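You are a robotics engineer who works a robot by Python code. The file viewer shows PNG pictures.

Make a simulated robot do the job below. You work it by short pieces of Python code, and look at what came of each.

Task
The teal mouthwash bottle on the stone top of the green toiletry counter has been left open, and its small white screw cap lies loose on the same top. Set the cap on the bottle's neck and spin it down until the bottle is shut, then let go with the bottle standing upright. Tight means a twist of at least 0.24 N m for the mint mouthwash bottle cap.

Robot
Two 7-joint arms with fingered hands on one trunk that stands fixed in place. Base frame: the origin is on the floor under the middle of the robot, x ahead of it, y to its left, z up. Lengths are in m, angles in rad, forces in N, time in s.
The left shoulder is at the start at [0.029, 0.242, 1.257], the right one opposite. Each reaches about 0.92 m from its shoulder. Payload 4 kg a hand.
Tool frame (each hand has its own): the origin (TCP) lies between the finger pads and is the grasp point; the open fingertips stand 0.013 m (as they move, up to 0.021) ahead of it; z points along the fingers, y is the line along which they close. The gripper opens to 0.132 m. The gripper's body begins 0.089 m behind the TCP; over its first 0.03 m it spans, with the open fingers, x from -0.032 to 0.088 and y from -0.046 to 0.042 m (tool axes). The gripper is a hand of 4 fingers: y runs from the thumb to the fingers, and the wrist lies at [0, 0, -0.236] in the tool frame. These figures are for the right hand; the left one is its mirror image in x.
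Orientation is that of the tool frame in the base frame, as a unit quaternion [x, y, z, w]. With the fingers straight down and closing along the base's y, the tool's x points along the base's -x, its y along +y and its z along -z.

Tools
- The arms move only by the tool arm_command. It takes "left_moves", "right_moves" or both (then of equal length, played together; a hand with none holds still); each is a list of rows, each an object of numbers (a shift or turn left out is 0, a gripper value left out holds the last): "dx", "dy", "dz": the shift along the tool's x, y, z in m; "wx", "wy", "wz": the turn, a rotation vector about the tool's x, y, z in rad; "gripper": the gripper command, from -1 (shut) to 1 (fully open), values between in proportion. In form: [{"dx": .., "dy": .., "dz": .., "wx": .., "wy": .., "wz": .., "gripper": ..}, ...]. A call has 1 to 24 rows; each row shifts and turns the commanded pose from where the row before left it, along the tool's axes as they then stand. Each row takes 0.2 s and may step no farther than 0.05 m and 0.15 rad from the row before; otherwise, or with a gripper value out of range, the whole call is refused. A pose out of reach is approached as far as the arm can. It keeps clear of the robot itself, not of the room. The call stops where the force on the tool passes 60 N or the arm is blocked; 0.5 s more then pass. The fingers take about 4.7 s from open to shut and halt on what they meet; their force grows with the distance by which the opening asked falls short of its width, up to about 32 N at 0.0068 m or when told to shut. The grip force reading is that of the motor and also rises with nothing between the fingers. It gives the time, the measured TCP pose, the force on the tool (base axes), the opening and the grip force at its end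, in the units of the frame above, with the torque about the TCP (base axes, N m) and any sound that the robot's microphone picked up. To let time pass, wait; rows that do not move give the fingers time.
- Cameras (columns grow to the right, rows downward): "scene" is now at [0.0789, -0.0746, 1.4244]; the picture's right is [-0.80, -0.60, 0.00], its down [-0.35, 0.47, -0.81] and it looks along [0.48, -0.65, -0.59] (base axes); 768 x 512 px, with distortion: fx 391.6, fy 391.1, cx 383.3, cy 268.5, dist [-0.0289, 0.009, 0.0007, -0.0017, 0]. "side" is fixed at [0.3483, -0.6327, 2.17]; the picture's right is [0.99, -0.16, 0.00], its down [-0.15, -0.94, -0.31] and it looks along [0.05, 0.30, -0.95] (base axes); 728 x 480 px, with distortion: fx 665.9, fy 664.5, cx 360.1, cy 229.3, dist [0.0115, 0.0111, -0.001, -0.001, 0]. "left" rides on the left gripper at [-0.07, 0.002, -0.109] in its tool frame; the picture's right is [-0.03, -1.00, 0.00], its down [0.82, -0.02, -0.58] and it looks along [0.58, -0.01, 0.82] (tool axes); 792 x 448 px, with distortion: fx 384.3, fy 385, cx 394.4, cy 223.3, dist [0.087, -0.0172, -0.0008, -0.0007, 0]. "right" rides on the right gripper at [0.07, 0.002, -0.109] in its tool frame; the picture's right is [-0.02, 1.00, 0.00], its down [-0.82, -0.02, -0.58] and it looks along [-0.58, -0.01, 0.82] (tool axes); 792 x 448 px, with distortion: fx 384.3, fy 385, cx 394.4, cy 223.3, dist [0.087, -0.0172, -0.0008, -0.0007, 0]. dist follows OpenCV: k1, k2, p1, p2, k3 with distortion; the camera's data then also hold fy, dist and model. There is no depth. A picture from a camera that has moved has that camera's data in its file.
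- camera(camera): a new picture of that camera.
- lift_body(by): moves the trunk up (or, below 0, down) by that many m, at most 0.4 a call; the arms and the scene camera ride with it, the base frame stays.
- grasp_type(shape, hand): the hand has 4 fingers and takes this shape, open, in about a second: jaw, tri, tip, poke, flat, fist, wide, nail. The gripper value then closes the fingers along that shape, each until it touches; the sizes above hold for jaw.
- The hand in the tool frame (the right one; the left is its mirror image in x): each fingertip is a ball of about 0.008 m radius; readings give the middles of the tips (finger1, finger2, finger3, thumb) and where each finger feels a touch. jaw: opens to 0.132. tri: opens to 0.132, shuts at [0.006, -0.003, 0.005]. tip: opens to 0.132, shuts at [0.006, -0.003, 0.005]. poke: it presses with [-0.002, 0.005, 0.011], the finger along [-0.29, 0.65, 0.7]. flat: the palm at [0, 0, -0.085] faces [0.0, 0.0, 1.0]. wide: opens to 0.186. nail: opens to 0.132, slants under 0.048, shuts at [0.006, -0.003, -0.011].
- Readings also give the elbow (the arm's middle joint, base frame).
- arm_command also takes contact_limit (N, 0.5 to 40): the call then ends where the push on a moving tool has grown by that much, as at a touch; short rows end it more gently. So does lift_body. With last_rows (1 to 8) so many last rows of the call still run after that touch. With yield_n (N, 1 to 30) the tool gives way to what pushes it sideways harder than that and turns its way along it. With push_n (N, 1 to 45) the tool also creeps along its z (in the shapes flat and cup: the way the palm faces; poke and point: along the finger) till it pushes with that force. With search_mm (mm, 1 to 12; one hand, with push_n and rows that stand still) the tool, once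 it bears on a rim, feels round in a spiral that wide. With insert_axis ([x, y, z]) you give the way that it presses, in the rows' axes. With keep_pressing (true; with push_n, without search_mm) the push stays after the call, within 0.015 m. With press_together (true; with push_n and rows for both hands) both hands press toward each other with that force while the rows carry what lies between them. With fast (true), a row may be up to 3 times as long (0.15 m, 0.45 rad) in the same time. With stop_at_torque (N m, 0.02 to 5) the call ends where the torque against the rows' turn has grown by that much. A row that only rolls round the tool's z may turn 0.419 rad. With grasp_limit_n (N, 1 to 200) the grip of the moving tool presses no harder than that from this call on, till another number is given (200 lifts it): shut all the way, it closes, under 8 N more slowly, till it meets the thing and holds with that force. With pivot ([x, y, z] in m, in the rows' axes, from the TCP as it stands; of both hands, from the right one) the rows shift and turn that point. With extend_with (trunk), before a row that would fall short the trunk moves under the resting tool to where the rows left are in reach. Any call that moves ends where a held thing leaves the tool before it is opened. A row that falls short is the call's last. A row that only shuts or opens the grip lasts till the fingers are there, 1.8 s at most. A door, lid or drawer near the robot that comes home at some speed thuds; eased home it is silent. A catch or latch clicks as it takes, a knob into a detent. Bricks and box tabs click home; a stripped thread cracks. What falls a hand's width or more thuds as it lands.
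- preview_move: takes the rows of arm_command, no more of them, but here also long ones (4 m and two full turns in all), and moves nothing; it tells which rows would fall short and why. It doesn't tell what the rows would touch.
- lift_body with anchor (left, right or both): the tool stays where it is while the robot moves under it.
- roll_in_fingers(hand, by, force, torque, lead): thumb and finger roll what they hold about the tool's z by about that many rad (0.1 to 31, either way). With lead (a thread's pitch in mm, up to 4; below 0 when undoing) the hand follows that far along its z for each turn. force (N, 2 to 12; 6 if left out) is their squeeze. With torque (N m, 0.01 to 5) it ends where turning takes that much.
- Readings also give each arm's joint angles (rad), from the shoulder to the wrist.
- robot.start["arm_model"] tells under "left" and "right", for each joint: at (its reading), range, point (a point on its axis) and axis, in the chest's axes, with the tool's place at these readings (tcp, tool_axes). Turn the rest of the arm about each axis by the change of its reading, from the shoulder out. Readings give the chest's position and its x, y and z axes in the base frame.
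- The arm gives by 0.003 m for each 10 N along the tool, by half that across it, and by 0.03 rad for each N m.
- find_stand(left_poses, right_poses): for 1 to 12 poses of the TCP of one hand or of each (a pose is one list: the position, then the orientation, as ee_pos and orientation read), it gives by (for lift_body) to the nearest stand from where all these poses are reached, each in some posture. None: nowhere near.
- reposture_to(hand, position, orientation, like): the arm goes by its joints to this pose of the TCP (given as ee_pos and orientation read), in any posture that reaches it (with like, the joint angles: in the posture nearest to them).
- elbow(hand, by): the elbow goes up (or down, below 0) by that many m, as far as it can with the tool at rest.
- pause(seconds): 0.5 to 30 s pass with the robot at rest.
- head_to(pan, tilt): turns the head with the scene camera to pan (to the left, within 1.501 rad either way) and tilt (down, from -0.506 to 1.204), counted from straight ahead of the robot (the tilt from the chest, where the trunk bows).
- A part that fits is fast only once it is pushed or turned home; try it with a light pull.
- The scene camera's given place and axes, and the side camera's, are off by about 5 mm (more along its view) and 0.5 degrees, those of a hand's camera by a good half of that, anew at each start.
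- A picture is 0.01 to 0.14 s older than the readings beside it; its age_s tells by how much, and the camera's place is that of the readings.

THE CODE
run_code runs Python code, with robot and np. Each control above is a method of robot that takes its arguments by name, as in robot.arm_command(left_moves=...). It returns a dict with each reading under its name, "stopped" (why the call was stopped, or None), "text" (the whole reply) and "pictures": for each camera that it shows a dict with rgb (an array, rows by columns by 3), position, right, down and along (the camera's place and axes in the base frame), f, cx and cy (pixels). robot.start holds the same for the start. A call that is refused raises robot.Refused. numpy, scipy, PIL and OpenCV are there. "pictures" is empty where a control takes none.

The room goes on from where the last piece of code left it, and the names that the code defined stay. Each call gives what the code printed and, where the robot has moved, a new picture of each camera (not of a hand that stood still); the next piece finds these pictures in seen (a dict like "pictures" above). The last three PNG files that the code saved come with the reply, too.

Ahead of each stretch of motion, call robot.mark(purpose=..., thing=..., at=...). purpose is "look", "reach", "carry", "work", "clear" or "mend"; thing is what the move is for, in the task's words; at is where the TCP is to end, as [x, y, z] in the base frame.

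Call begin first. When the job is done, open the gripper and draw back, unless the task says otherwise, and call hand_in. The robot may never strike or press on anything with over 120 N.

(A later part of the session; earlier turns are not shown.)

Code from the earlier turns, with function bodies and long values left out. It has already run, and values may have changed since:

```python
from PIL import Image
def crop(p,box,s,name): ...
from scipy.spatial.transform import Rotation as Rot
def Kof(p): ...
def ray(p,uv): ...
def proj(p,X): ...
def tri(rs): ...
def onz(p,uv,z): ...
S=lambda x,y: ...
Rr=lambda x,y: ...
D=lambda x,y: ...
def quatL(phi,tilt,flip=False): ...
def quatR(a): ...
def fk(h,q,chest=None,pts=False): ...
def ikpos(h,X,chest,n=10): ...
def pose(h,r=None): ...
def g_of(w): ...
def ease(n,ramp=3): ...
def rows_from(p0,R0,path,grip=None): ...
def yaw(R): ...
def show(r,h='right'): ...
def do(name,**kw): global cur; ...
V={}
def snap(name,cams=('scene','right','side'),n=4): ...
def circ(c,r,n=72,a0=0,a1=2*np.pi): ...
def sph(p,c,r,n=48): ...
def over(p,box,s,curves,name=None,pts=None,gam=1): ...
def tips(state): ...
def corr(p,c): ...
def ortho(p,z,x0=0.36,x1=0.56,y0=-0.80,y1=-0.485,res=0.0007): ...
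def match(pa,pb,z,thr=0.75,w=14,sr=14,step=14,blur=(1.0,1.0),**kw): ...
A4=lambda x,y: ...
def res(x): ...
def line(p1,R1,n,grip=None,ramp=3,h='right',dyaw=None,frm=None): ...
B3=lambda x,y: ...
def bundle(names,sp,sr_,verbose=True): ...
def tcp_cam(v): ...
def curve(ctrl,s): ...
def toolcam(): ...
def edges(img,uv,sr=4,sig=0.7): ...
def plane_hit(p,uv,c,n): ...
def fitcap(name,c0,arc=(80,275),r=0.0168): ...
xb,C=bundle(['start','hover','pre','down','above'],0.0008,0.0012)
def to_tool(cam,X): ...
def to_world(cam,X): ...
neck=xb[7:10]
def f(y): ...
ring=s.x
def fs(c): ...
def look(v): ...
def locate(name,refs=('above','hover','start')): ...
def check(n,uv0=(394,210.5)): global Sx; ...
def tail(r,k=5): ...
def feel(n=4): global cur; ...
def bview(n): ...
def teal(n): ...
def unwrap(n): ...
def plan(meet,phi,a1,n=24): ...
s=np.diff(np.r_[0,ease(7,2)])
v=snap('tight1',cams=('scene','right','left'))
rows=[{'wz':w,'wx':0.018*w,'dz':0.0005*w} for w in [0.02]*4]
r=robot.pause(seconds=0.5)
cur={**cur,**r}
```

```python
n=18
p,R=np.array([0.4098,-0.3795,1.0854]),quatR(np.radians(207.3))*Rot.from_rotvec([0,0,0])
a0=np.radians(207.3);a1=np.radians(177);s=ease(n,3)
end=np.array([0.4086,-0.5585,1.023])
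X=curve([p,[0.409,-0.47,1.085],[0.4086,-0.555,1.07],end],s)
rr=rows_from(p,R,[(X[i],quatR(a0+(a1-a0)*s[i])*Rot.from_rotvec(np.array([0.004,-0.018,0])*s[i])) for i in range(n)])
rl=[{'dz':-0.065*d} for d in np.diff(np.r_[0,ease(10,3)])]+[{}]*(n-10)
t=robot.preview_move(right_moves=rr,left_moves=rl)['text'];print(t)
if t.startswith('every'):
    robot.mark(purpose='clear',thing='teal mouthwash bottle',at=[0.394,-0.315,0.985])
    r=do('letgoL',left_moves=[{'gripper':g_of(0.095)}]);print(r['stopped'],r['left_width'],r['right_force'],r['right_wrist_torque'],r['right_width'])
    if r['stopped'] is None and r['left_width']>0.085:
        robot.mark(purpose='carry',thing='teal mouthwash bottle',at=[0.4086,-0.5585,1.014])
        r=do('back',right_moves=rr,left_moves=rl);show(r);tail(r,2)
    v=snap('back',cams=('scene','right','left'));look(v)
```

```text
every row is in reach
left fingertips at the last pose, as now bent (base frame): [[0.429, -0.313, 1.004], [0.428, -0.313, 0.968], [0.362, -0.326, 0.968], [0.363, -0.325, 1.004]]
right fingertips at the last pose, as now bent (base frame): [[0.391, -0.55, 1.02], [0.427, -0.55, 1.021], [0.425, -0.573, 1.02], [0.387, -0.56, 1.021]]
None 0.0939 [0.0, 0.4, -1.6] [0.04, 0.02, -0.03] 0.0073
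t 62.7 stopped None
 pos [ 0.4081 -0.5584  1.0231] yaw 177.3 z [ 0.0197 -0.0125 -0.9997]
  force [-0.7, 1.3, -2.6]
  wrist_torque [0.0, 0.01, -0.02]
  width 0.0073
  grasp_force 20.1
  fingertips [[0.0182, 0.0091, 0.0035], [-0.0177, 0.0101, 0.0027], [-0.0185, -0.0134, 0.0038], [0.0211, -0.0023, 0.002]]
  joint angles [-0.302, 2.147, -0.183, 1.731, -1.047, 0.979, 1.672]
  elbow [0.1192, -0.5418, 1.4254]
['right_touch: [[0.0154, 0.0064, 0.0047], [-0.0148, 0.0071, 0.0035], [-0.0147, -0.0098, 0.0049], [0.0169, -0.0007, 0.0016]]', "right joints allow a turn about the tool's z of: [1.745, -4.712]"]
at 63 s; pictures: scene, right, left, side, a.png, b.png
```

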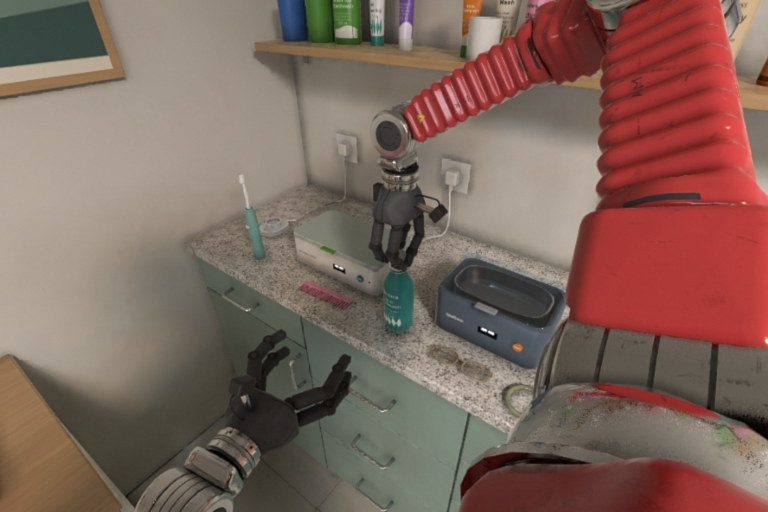

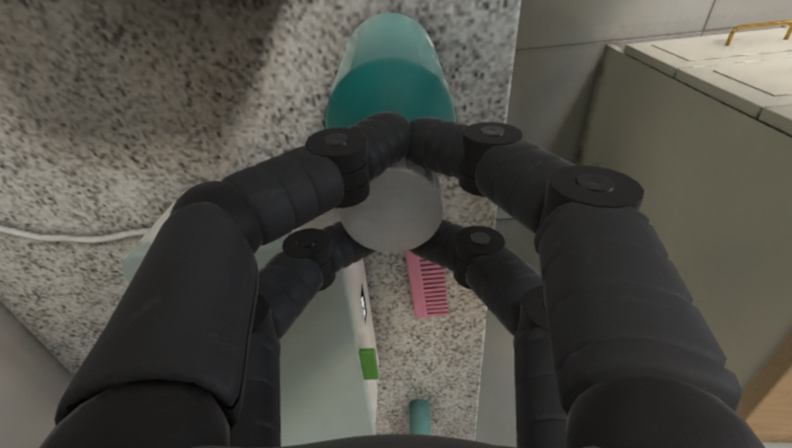

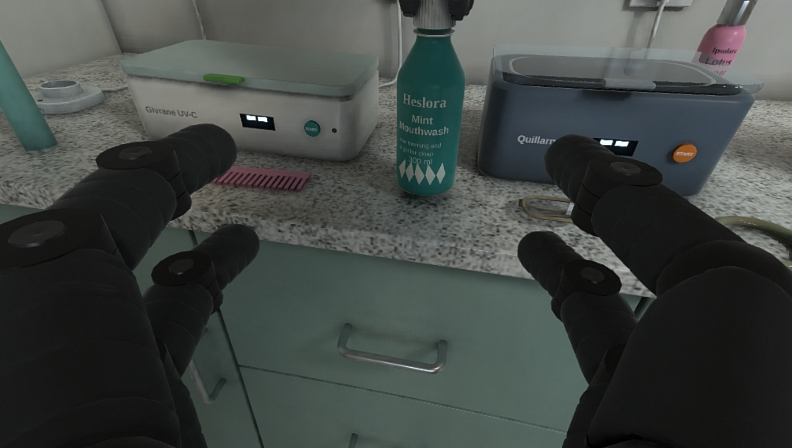

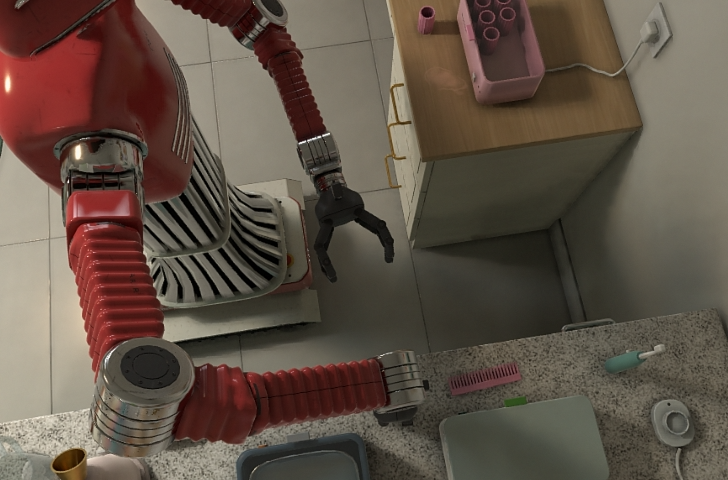

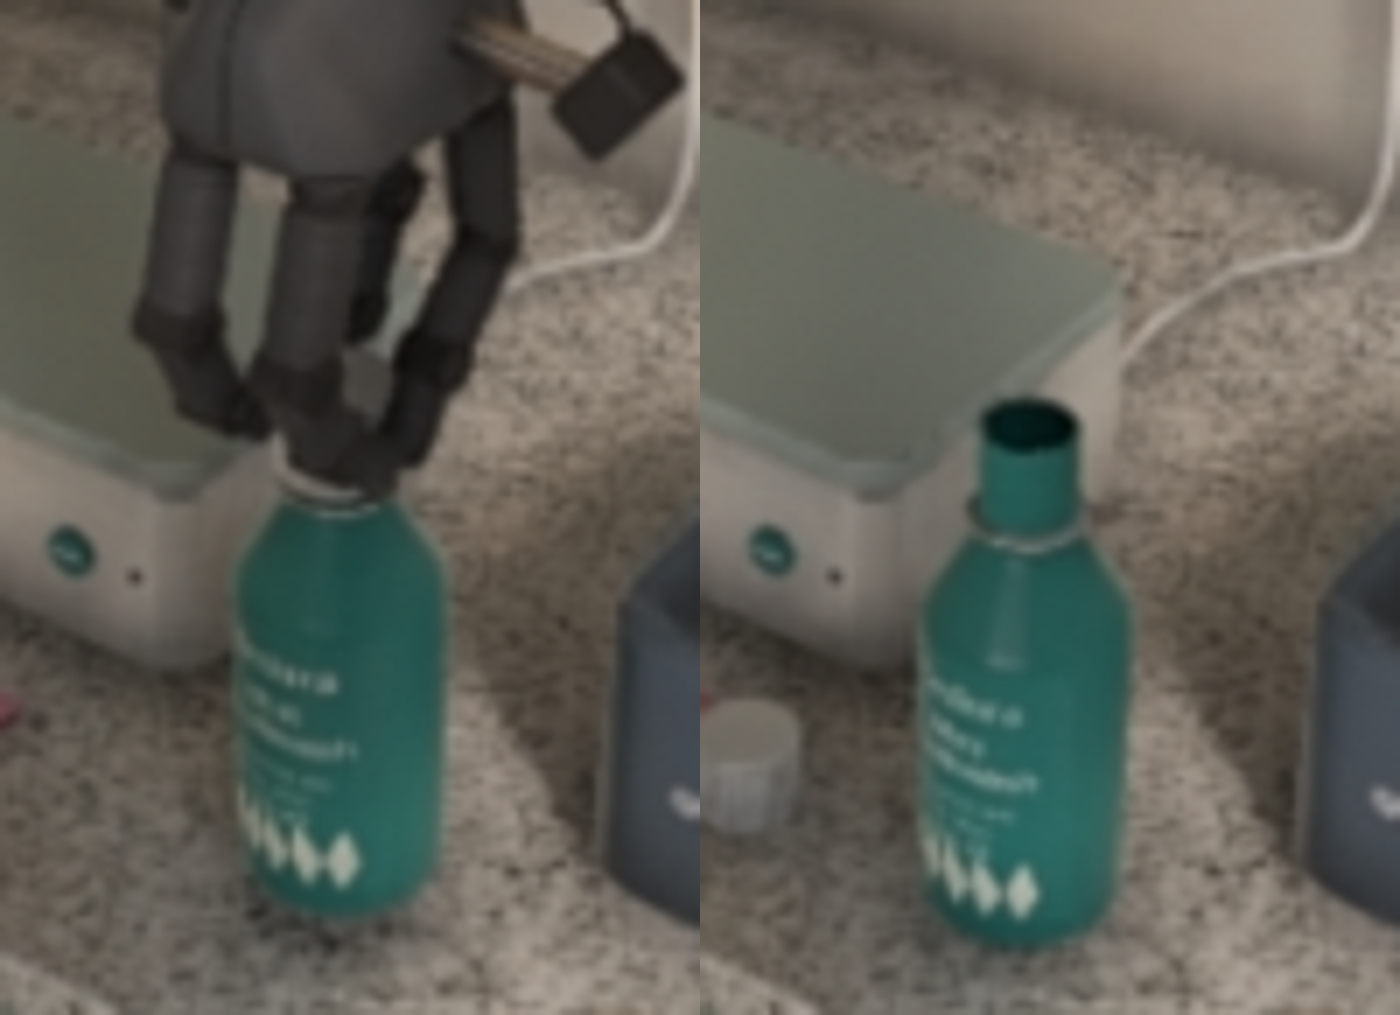

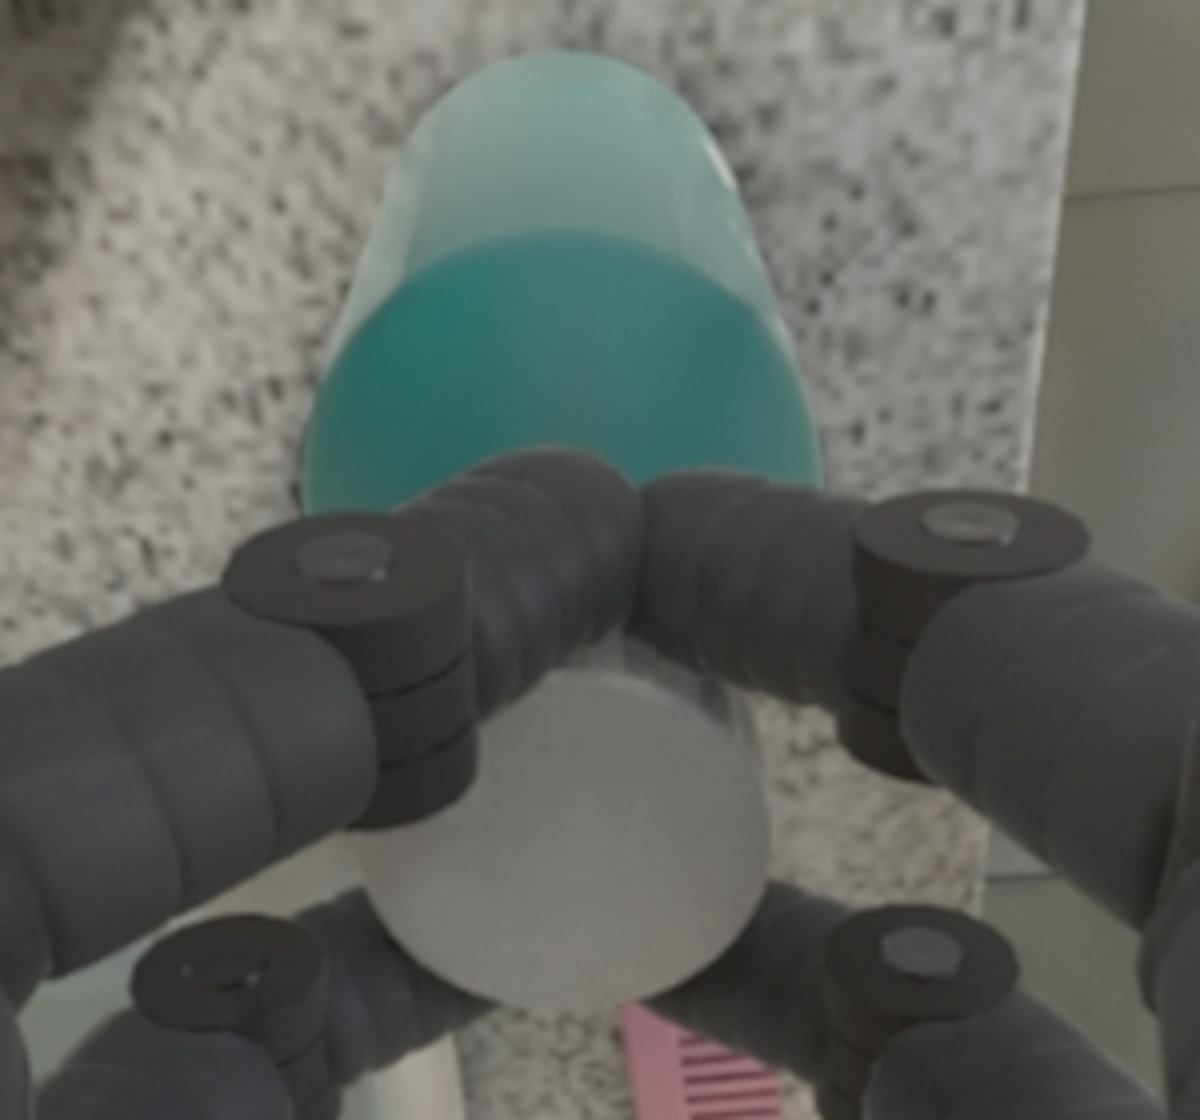

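```python
rows=[{'dz':0.0015,'wx':-0.006}]*3+[{'dz':0.001}]*12
r=do('setdown',right_moves=rows,contact_limit=3.5);show(r);tail(r,2)
v=snap('setdown',cams=('scene','right','left'));look(v);print(teal('start'),teal('setdown'))
```

```text
t 65.7 stopped stopped in row 12 (right hand): the force on the tool changed by as much as was asked; the commanded pose now lies on the row's line, as far along as the tool got
 pos [ 0.4095 -0.5584  1.0136] yaw 177.5 z [ 0.0181  0.0056 -0.9998]
  force [-0.1, 0.4, -2.0]
  wrist_torque [-0.02, -0.01, -0.01]
  width 0.0073
  grasp_force 20.2
  fingertips [[0.0182, 0.0091, 0.0035], [-0.0177, 0.0101, 0.0027], [-0.0185, -0.0134, 0.0038], [0.0211, -0.0023, 0.002]]
  joint angles [-0.325, 2.126, -0.169, 1.717, -1.04, 0.974, 1.655]
  elbow [0.1177, -0.5474, 1.4169]
["right joints allow a turn about the tool's z of: [1.745, -4.712]", "stopped in row 12 (right hand): the force on the tool changed by as much as was asked; the commanded pose now lies on the row's line, as far along as the tool got"]
[380.78 411.52 380.61 411.11 381.36 410.07] [381.74 412.44 382.01 412.18 383.36 411.47]
at 66 s; pictures: scene, right, side, a.png, b.png
```

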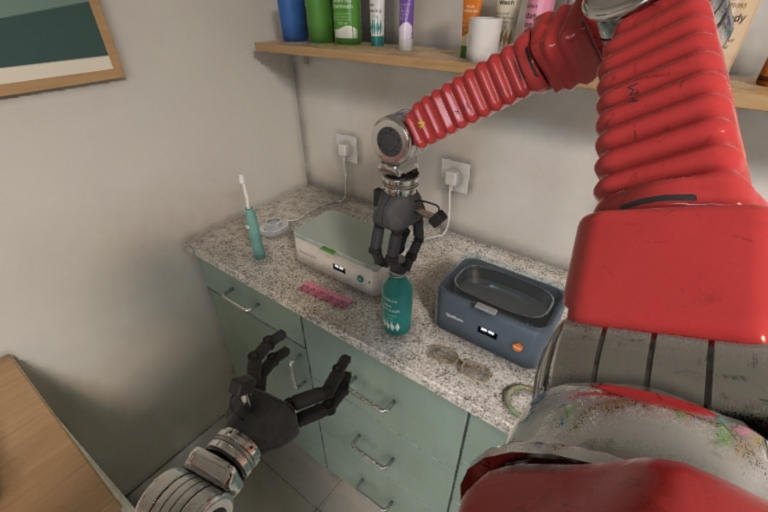

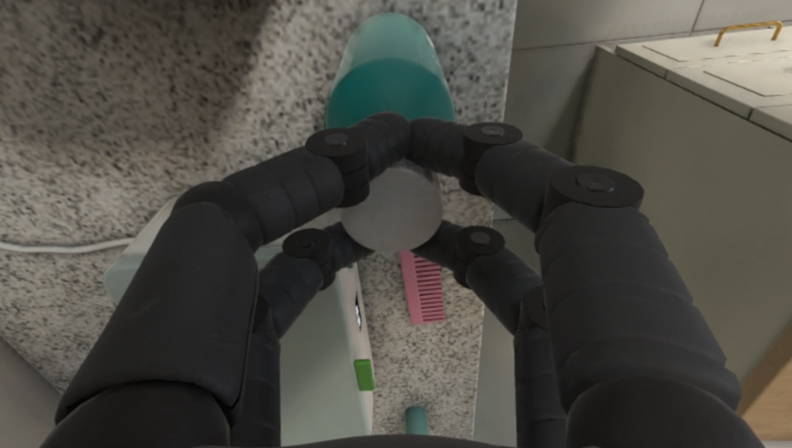

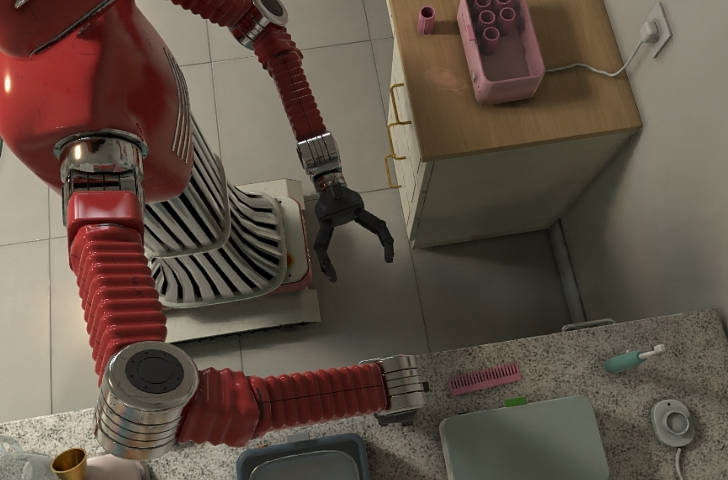

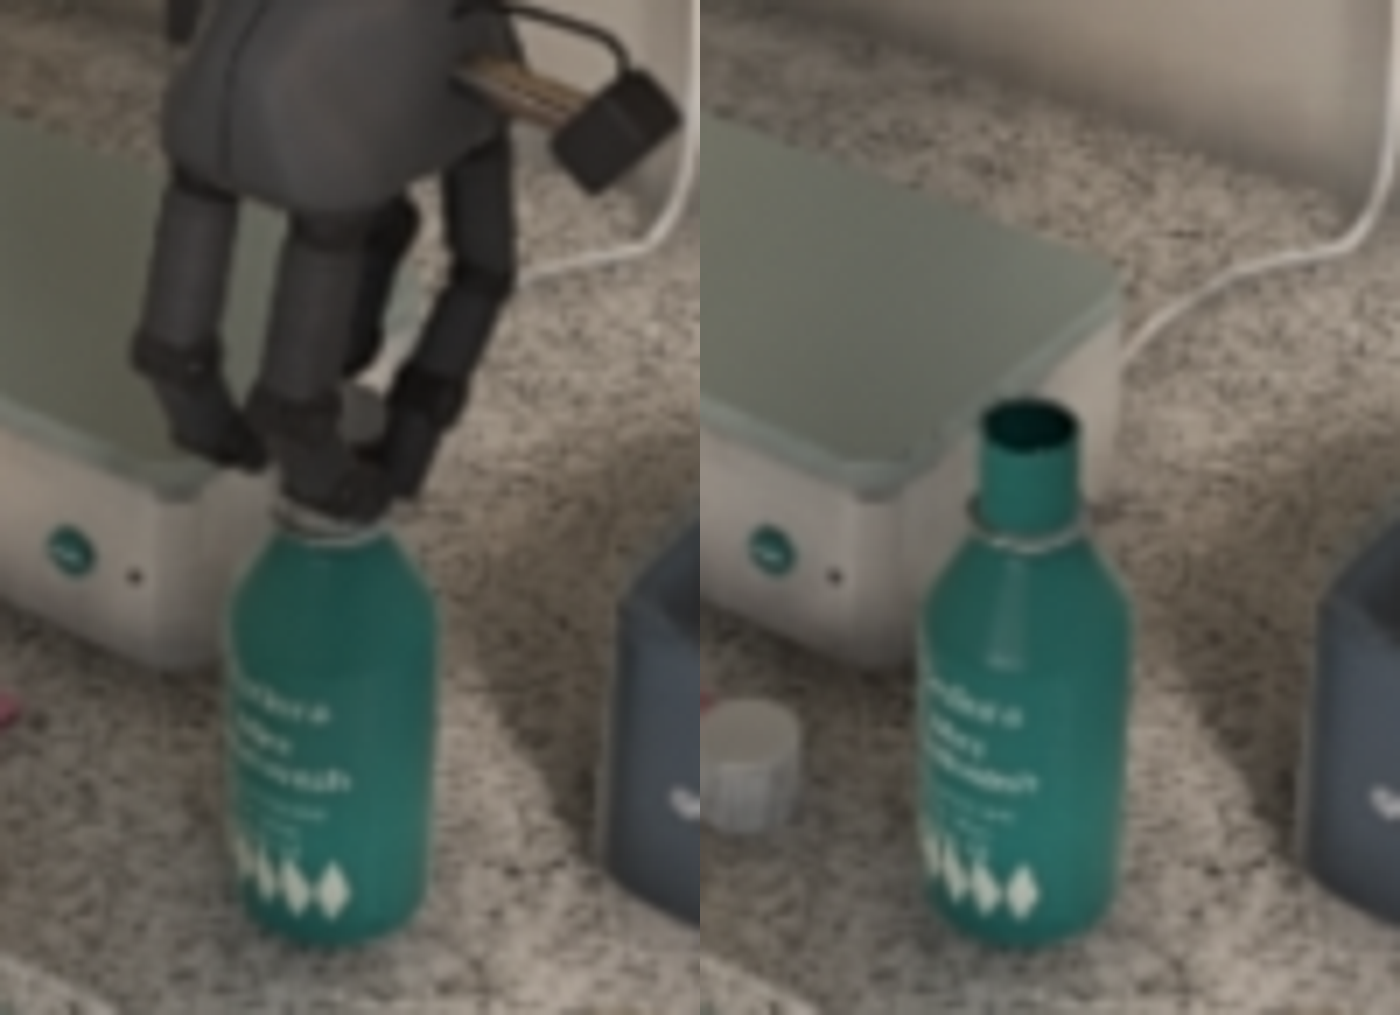

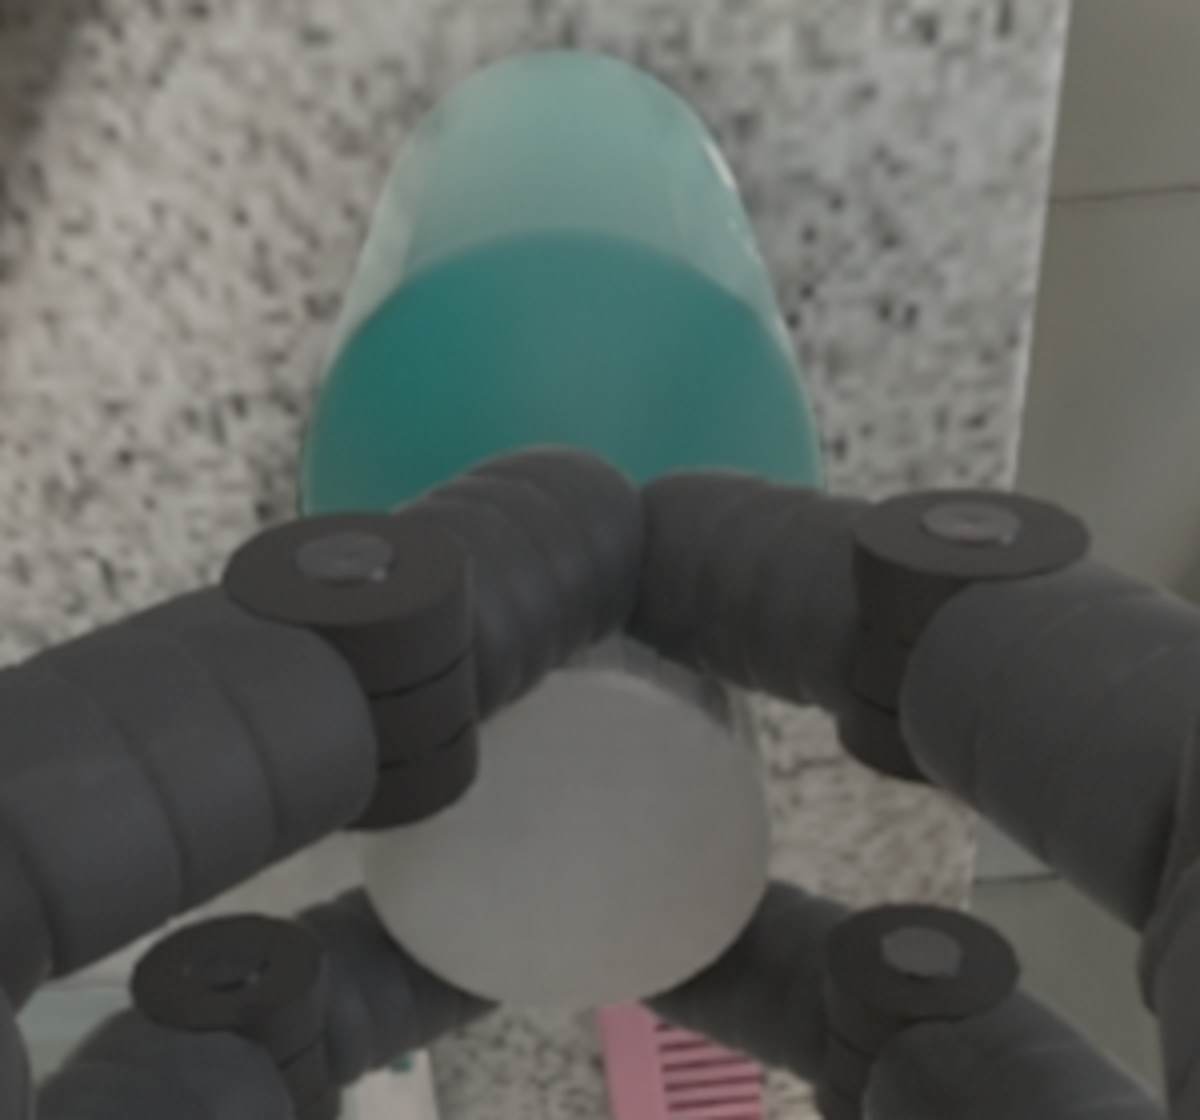

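```python
robot.mark(purpose='clear',thing='teal mouthwash bottle',at=[0.41,-0.52,1.16])
r=do('open',right_moves=[{'dz':0.0005},{'dz':0.0005},{'gripper':g_of(0.06)}]);show(r);tail(r,3)
v=snap('open',cams=('scene','right','left'));look(v)
```

```text
t 67.3 stopped None
 pos [ 0.4082 -0.5605  1.0135] yaw 177.4 z [ 0.0201  0.0055 -0.9998]
  force [0.8, 0.9, 0.5]
  wrist_torque [0.01, 0.02, 0.01]
  width 0.0411
  grasp_force 0.1
  fingertips [[0.0179, 0.0159, 0.0012], [-0.0183, 0.0161, -0.0003], [-0.0176, -0.0199, 0.002], [0.0188, -0.0257, 0.002]]
  joint angles [-0.326, 2.124, -0.173, 1.717, -1.044, 0.969, 1.655]
  elbow [0.1177, -0.5474, 1.4169]
['right_shape: jaw', 'right_fingertips: [[0.0179, 0.0159, 0.0012], [-0.0183, 0.0161, -0.0003], [-0.0176, -0.0199, 0.002], [0.0188, -0.0257, 0.002]]', "right joints allow a turn about the tool's z of: [1.745, -4.712]"]
at 68 s; pictures: scene, right, side, a.png, b.png
```

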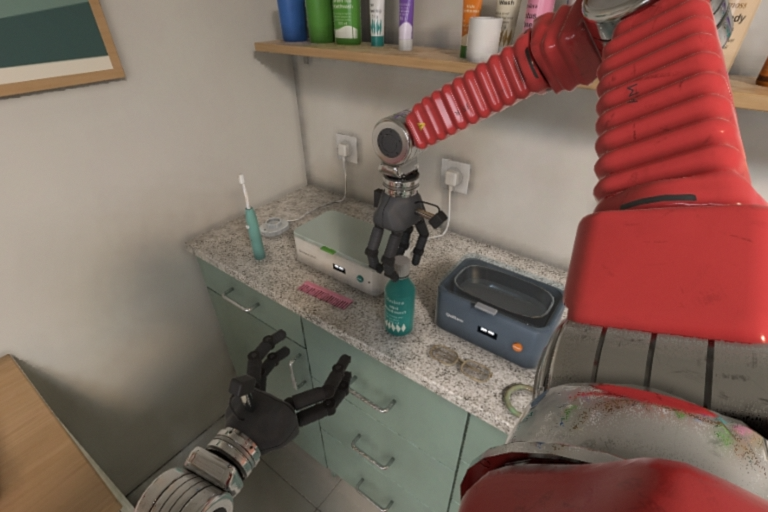

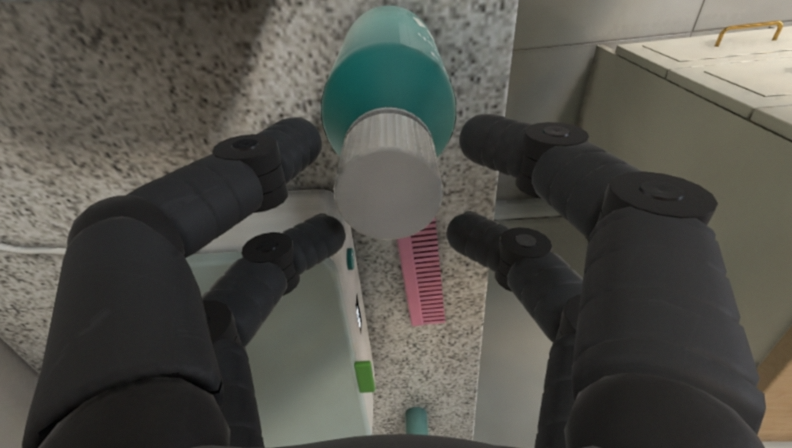

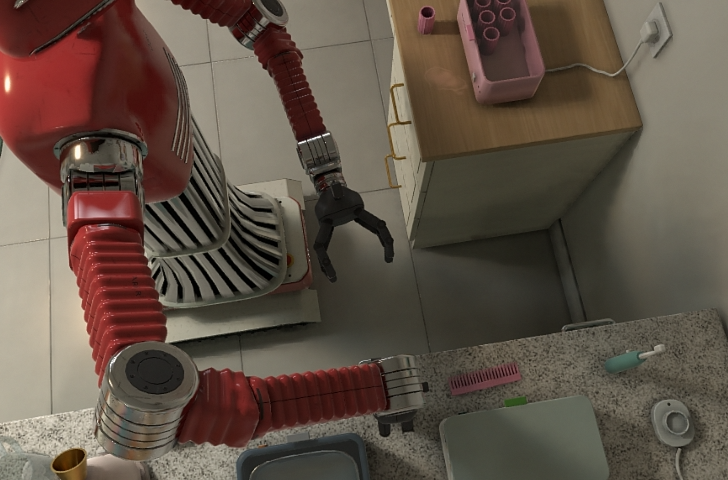

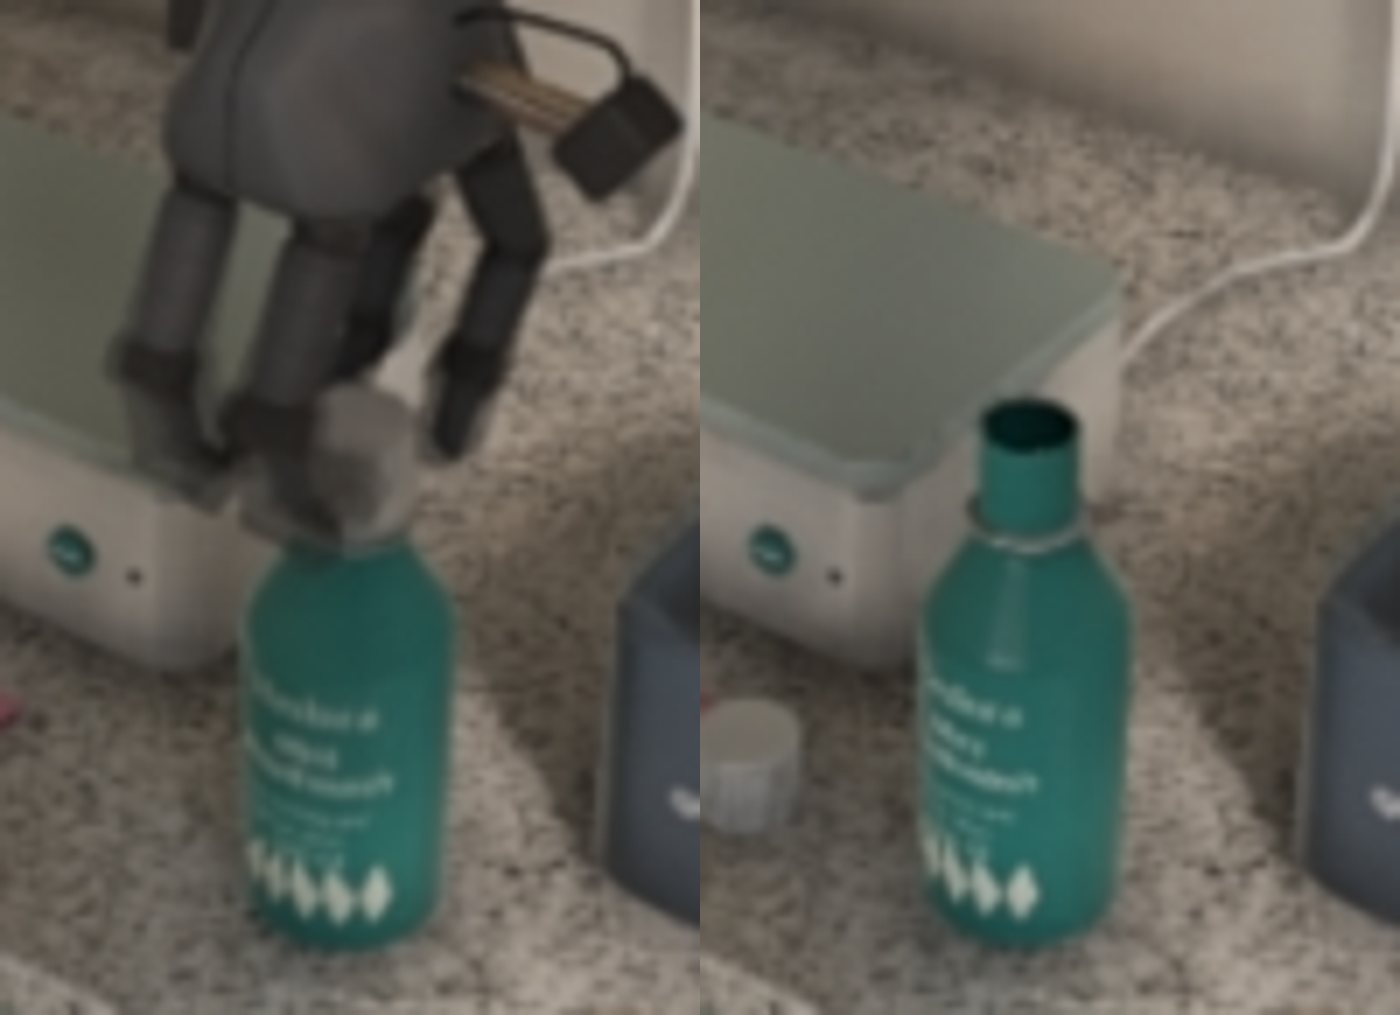

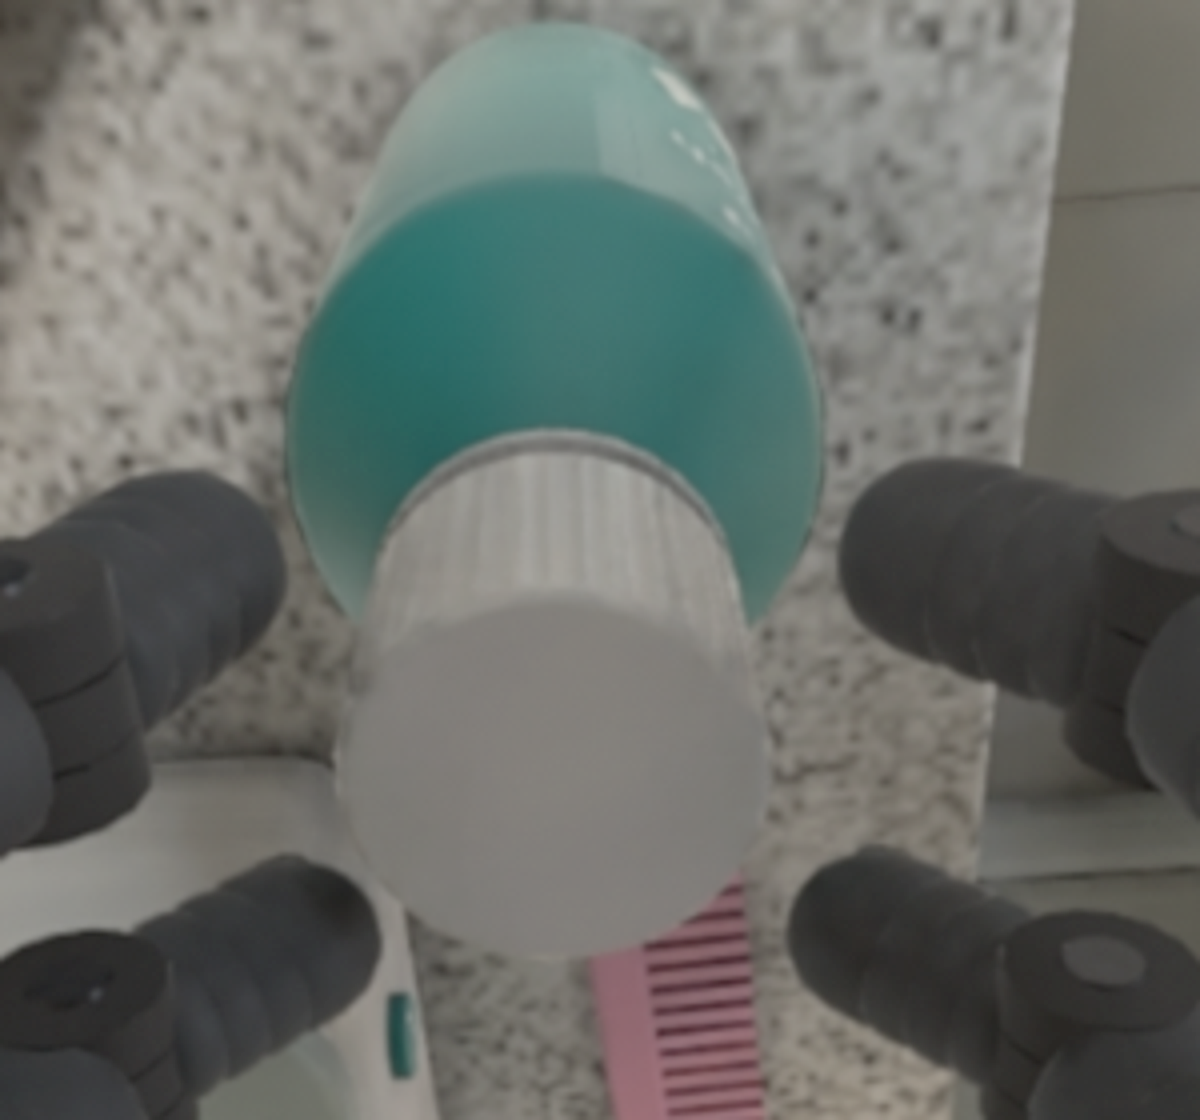

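```python
p,R=pose('right');s=ease(14,4)
X=curve([p,p+[0,0,0.06],p+[0,0,0.11],[0.42,-0.50,1.17]],s)
r=do('clear',right_moves=rows_from(p,R,[(q,R) for q in X],1.0));show(r);tail(r,2)
v=snap('end',cams=('scene','right','left','side'));look(v)
_=over(v['left'],(370,0,500,210),6,[],'b.png',gam=.6)
Image.fromarray(np.hstack([unwrap('start'),unwrap('end')])).save('c.png');print(teal('start'),teal('end'))
```

```text
t 70.9 stopped None
 pos [ 0.419  -0.4984  1.1696] yaw 177.4 z [ 0.0201  0.0055 -0.9998]
  force [-0.6, 0.6, -0.6]
  wrist_torque [0.01, 0.03, 0.0]
  width 0.1318
  grasp_force 0.0
  fingertips [[0.0184, 0.074, 0.006], [-0.0178, 0.0741, 0.005], [-0.0182, -0.0739, 0.0052], [0.0184, -0.0743, 0.0059]]
  joint angles [-0.126, 2.323, -0.066, 1.735, -0.838, 1.234, 1.695]
  elbow [0.0947, -0.4999, 1.4888]
['right_fingertips: [[0.0184, 0.074, 0.006], [-0.0178, 0.0741, 0.005], [-0.0182, -0.0739, 0.0052], [0.0184, -0.0743, 0.0059]]', "right joints allow a turn about the tool's z of: [1.396, -4.887]"]
[380.78 411.52 380.61 411.11 381.36 410.07] [384.62 415.12 384.27 414.72 384.7  413.5 ]
at 71 s; pictures: scene, right, side, a.png, b.png, c.png
```

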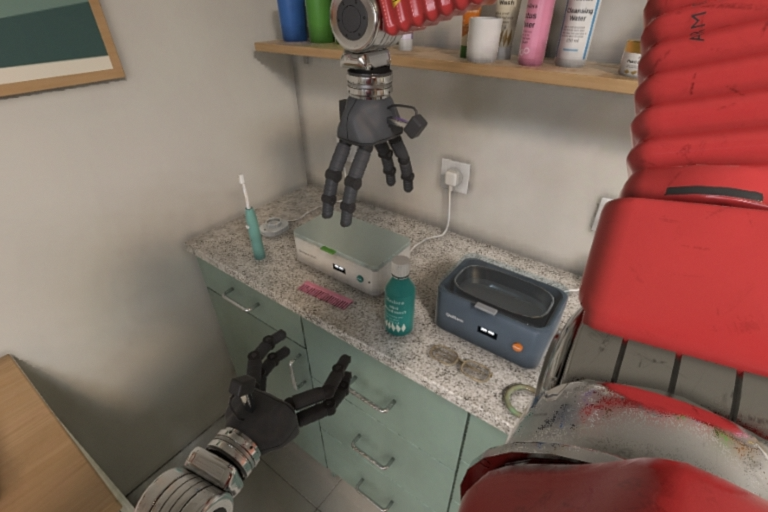

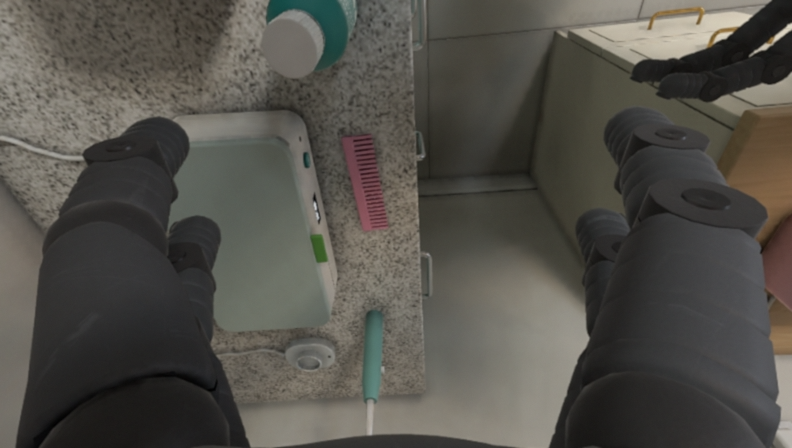

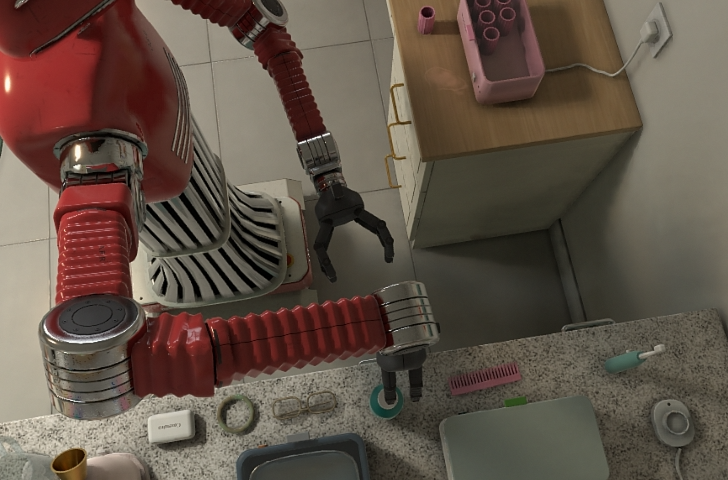

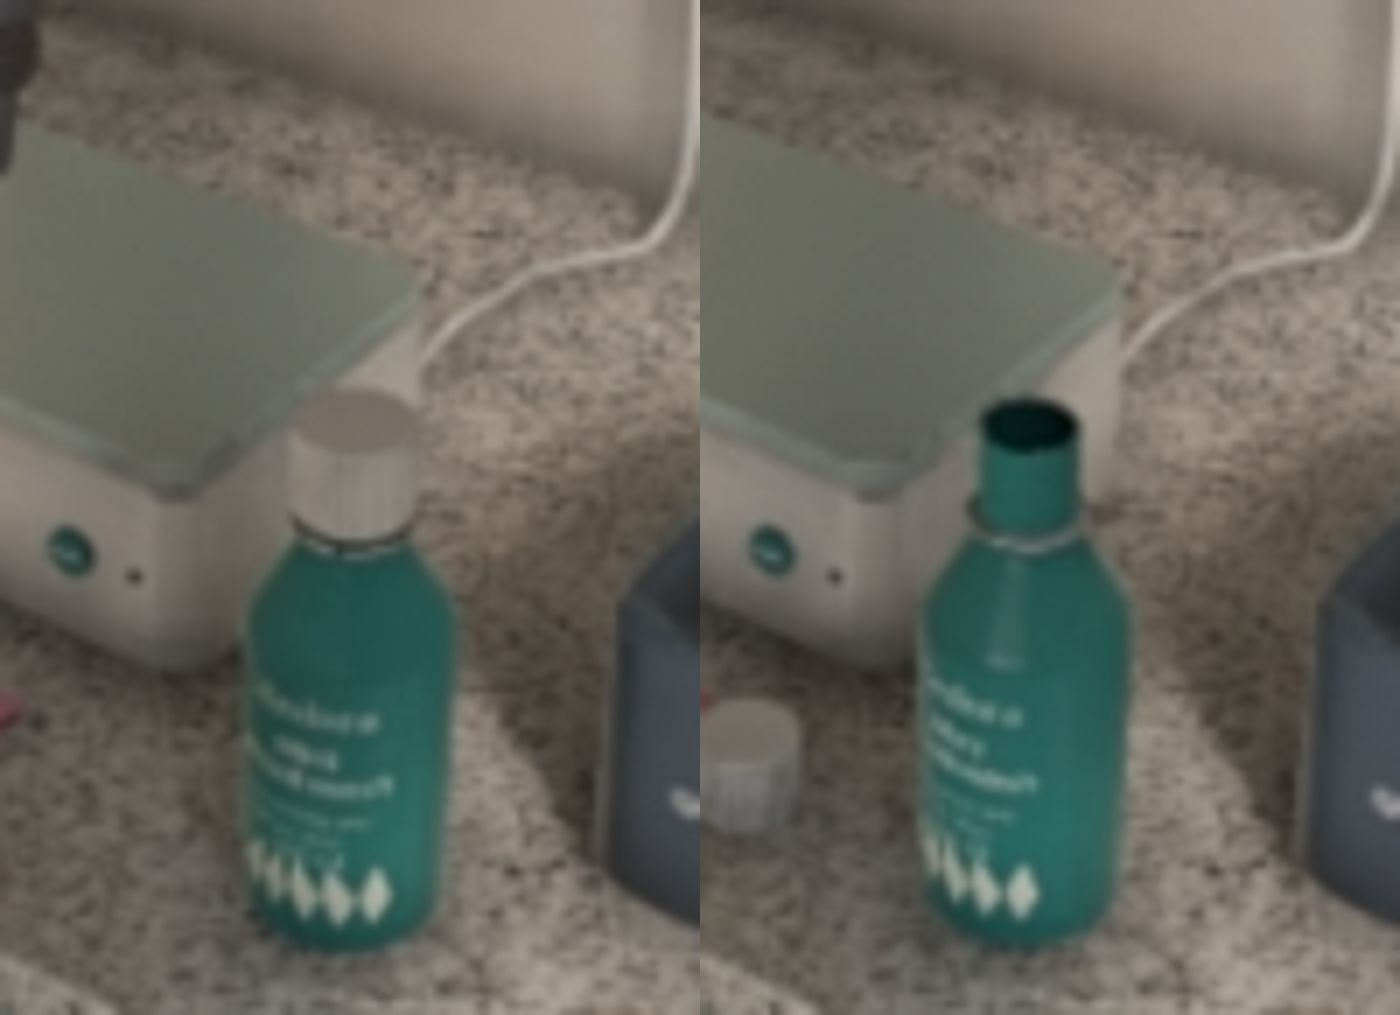

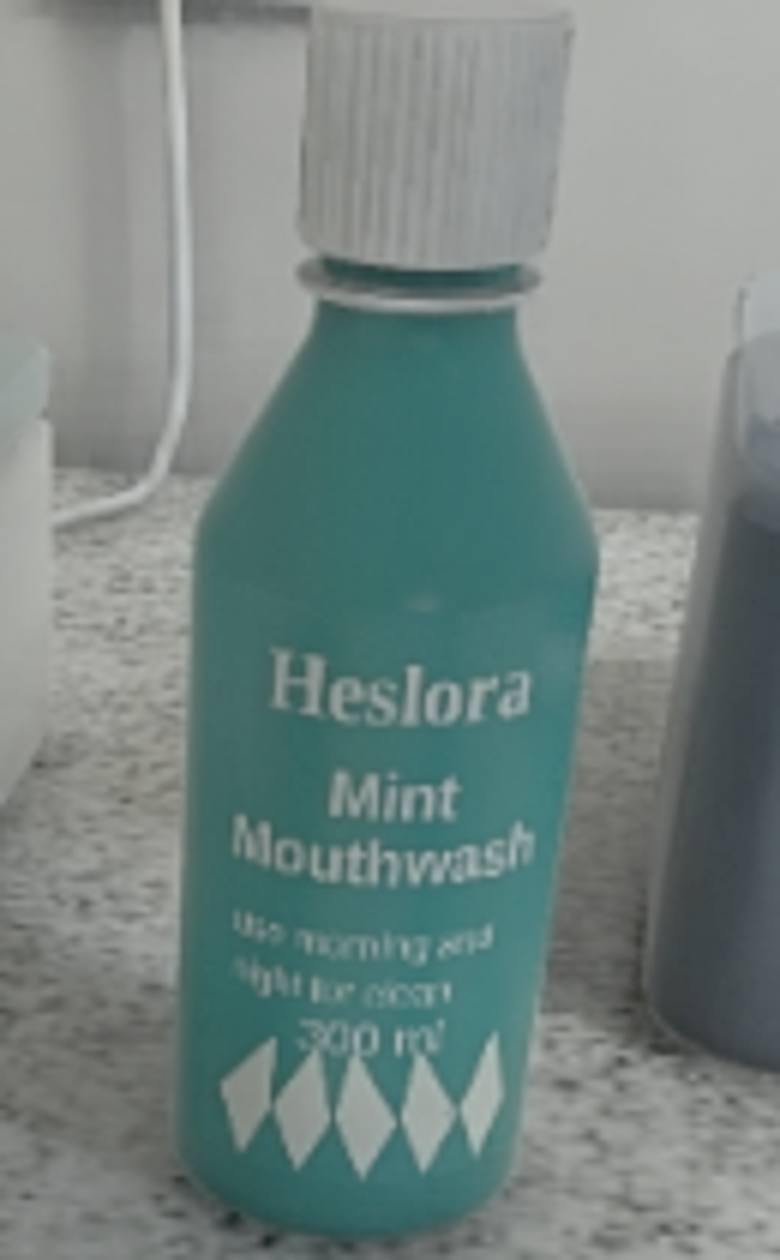

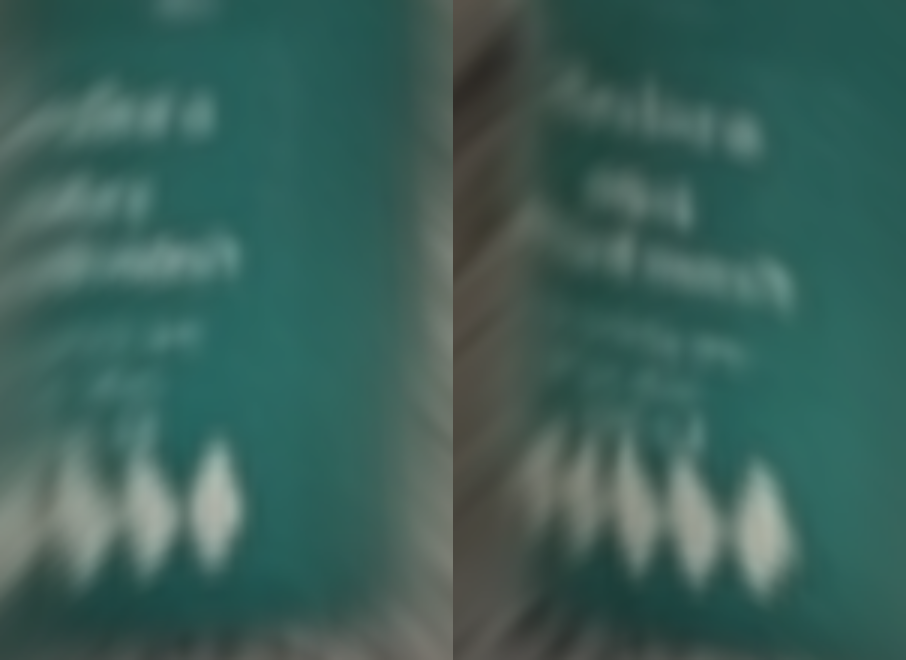

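```python
L=V['end']['left'];E6=lambda x,y:(370+x/6-.5,y/6-.5)
locate('end',refs=('start','above'));q=C['end']
b=np.array([0.4018,-0.5603])
def hz(uv,r):
    o,d=ray(L,uv);D=np.linalg.norm(b-o[:2])-r;return o[2]+d[2]*D/np.linalg.norm(d[:2])
zt,zb,zr,z0=hz(E6(440,22),.017),hz(E6(425,267),.017),hz(E6(420,308),.0174),hz(E6(346,1237),.027)
print('cap top',zt,'cap bottom',zb,'ring',zr,'base',z0,'cap top over ring',zt-zr,'neck top over ring',neck[2]-ring[2],'cap height',zt-zb)
print('cap centre',onz(q,(291,49),1.020))
for cam in('scene','side'):
    d=np.abs(V['end'][cam]['rgb'].astype(int)-V['start'][cam]['rgb']).astype(np.uint8);Image.fromarray(np.clip(d*3.,0,255).astype(np.uint8)).save(cam+'_d.png')
```

```text
end 204 [-0.0008 -0.0001  0.0006  0.0006 -0.0001 -0.0018] med res 0.033634306943937986 tcp [ 0.4199 -0.499   1.1691] neck0 in tool [ 0.0118 -0.061   0.1514]
cap top 1.0197102094061719 cap bottom 0.9926920278268009 ring 0.9878968770501506 base 0.8481654217540033 cap top over ring 0.03181333235602124 neck top over ring 0.028023616890098246 cap height 0.02701818157937097
cap centre [ 0.402  -0.5599  1.02  ]
at 71 s; pictures: scene_d.png, side_d.png
```

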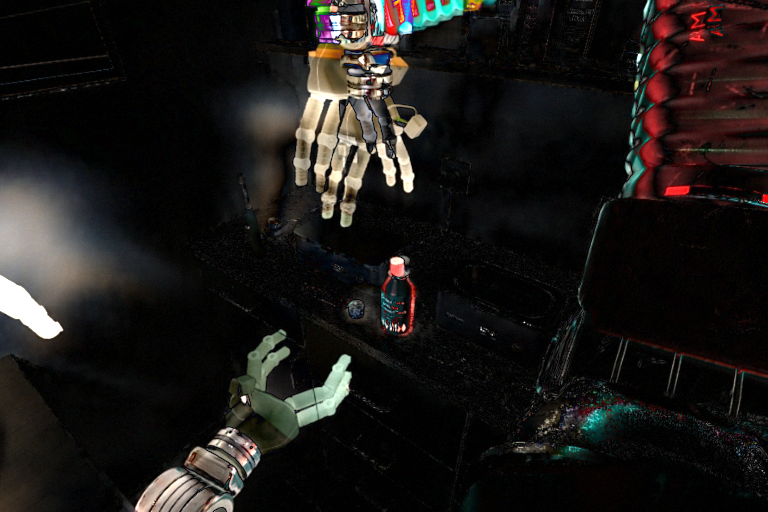

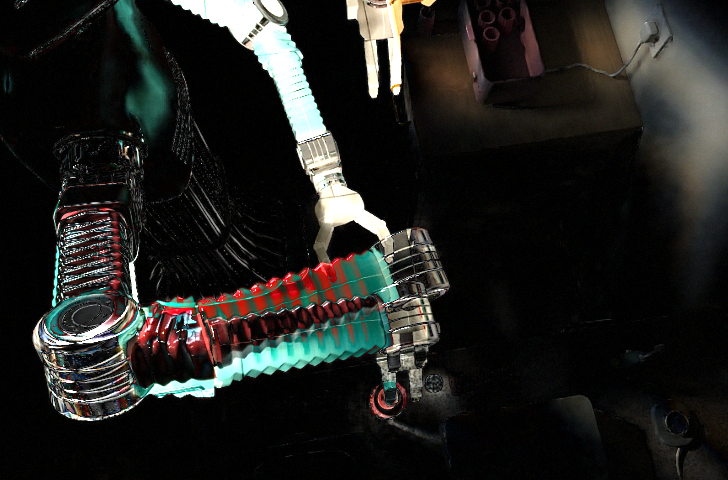

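Request:
hand_in()

```text
Handed in.
```

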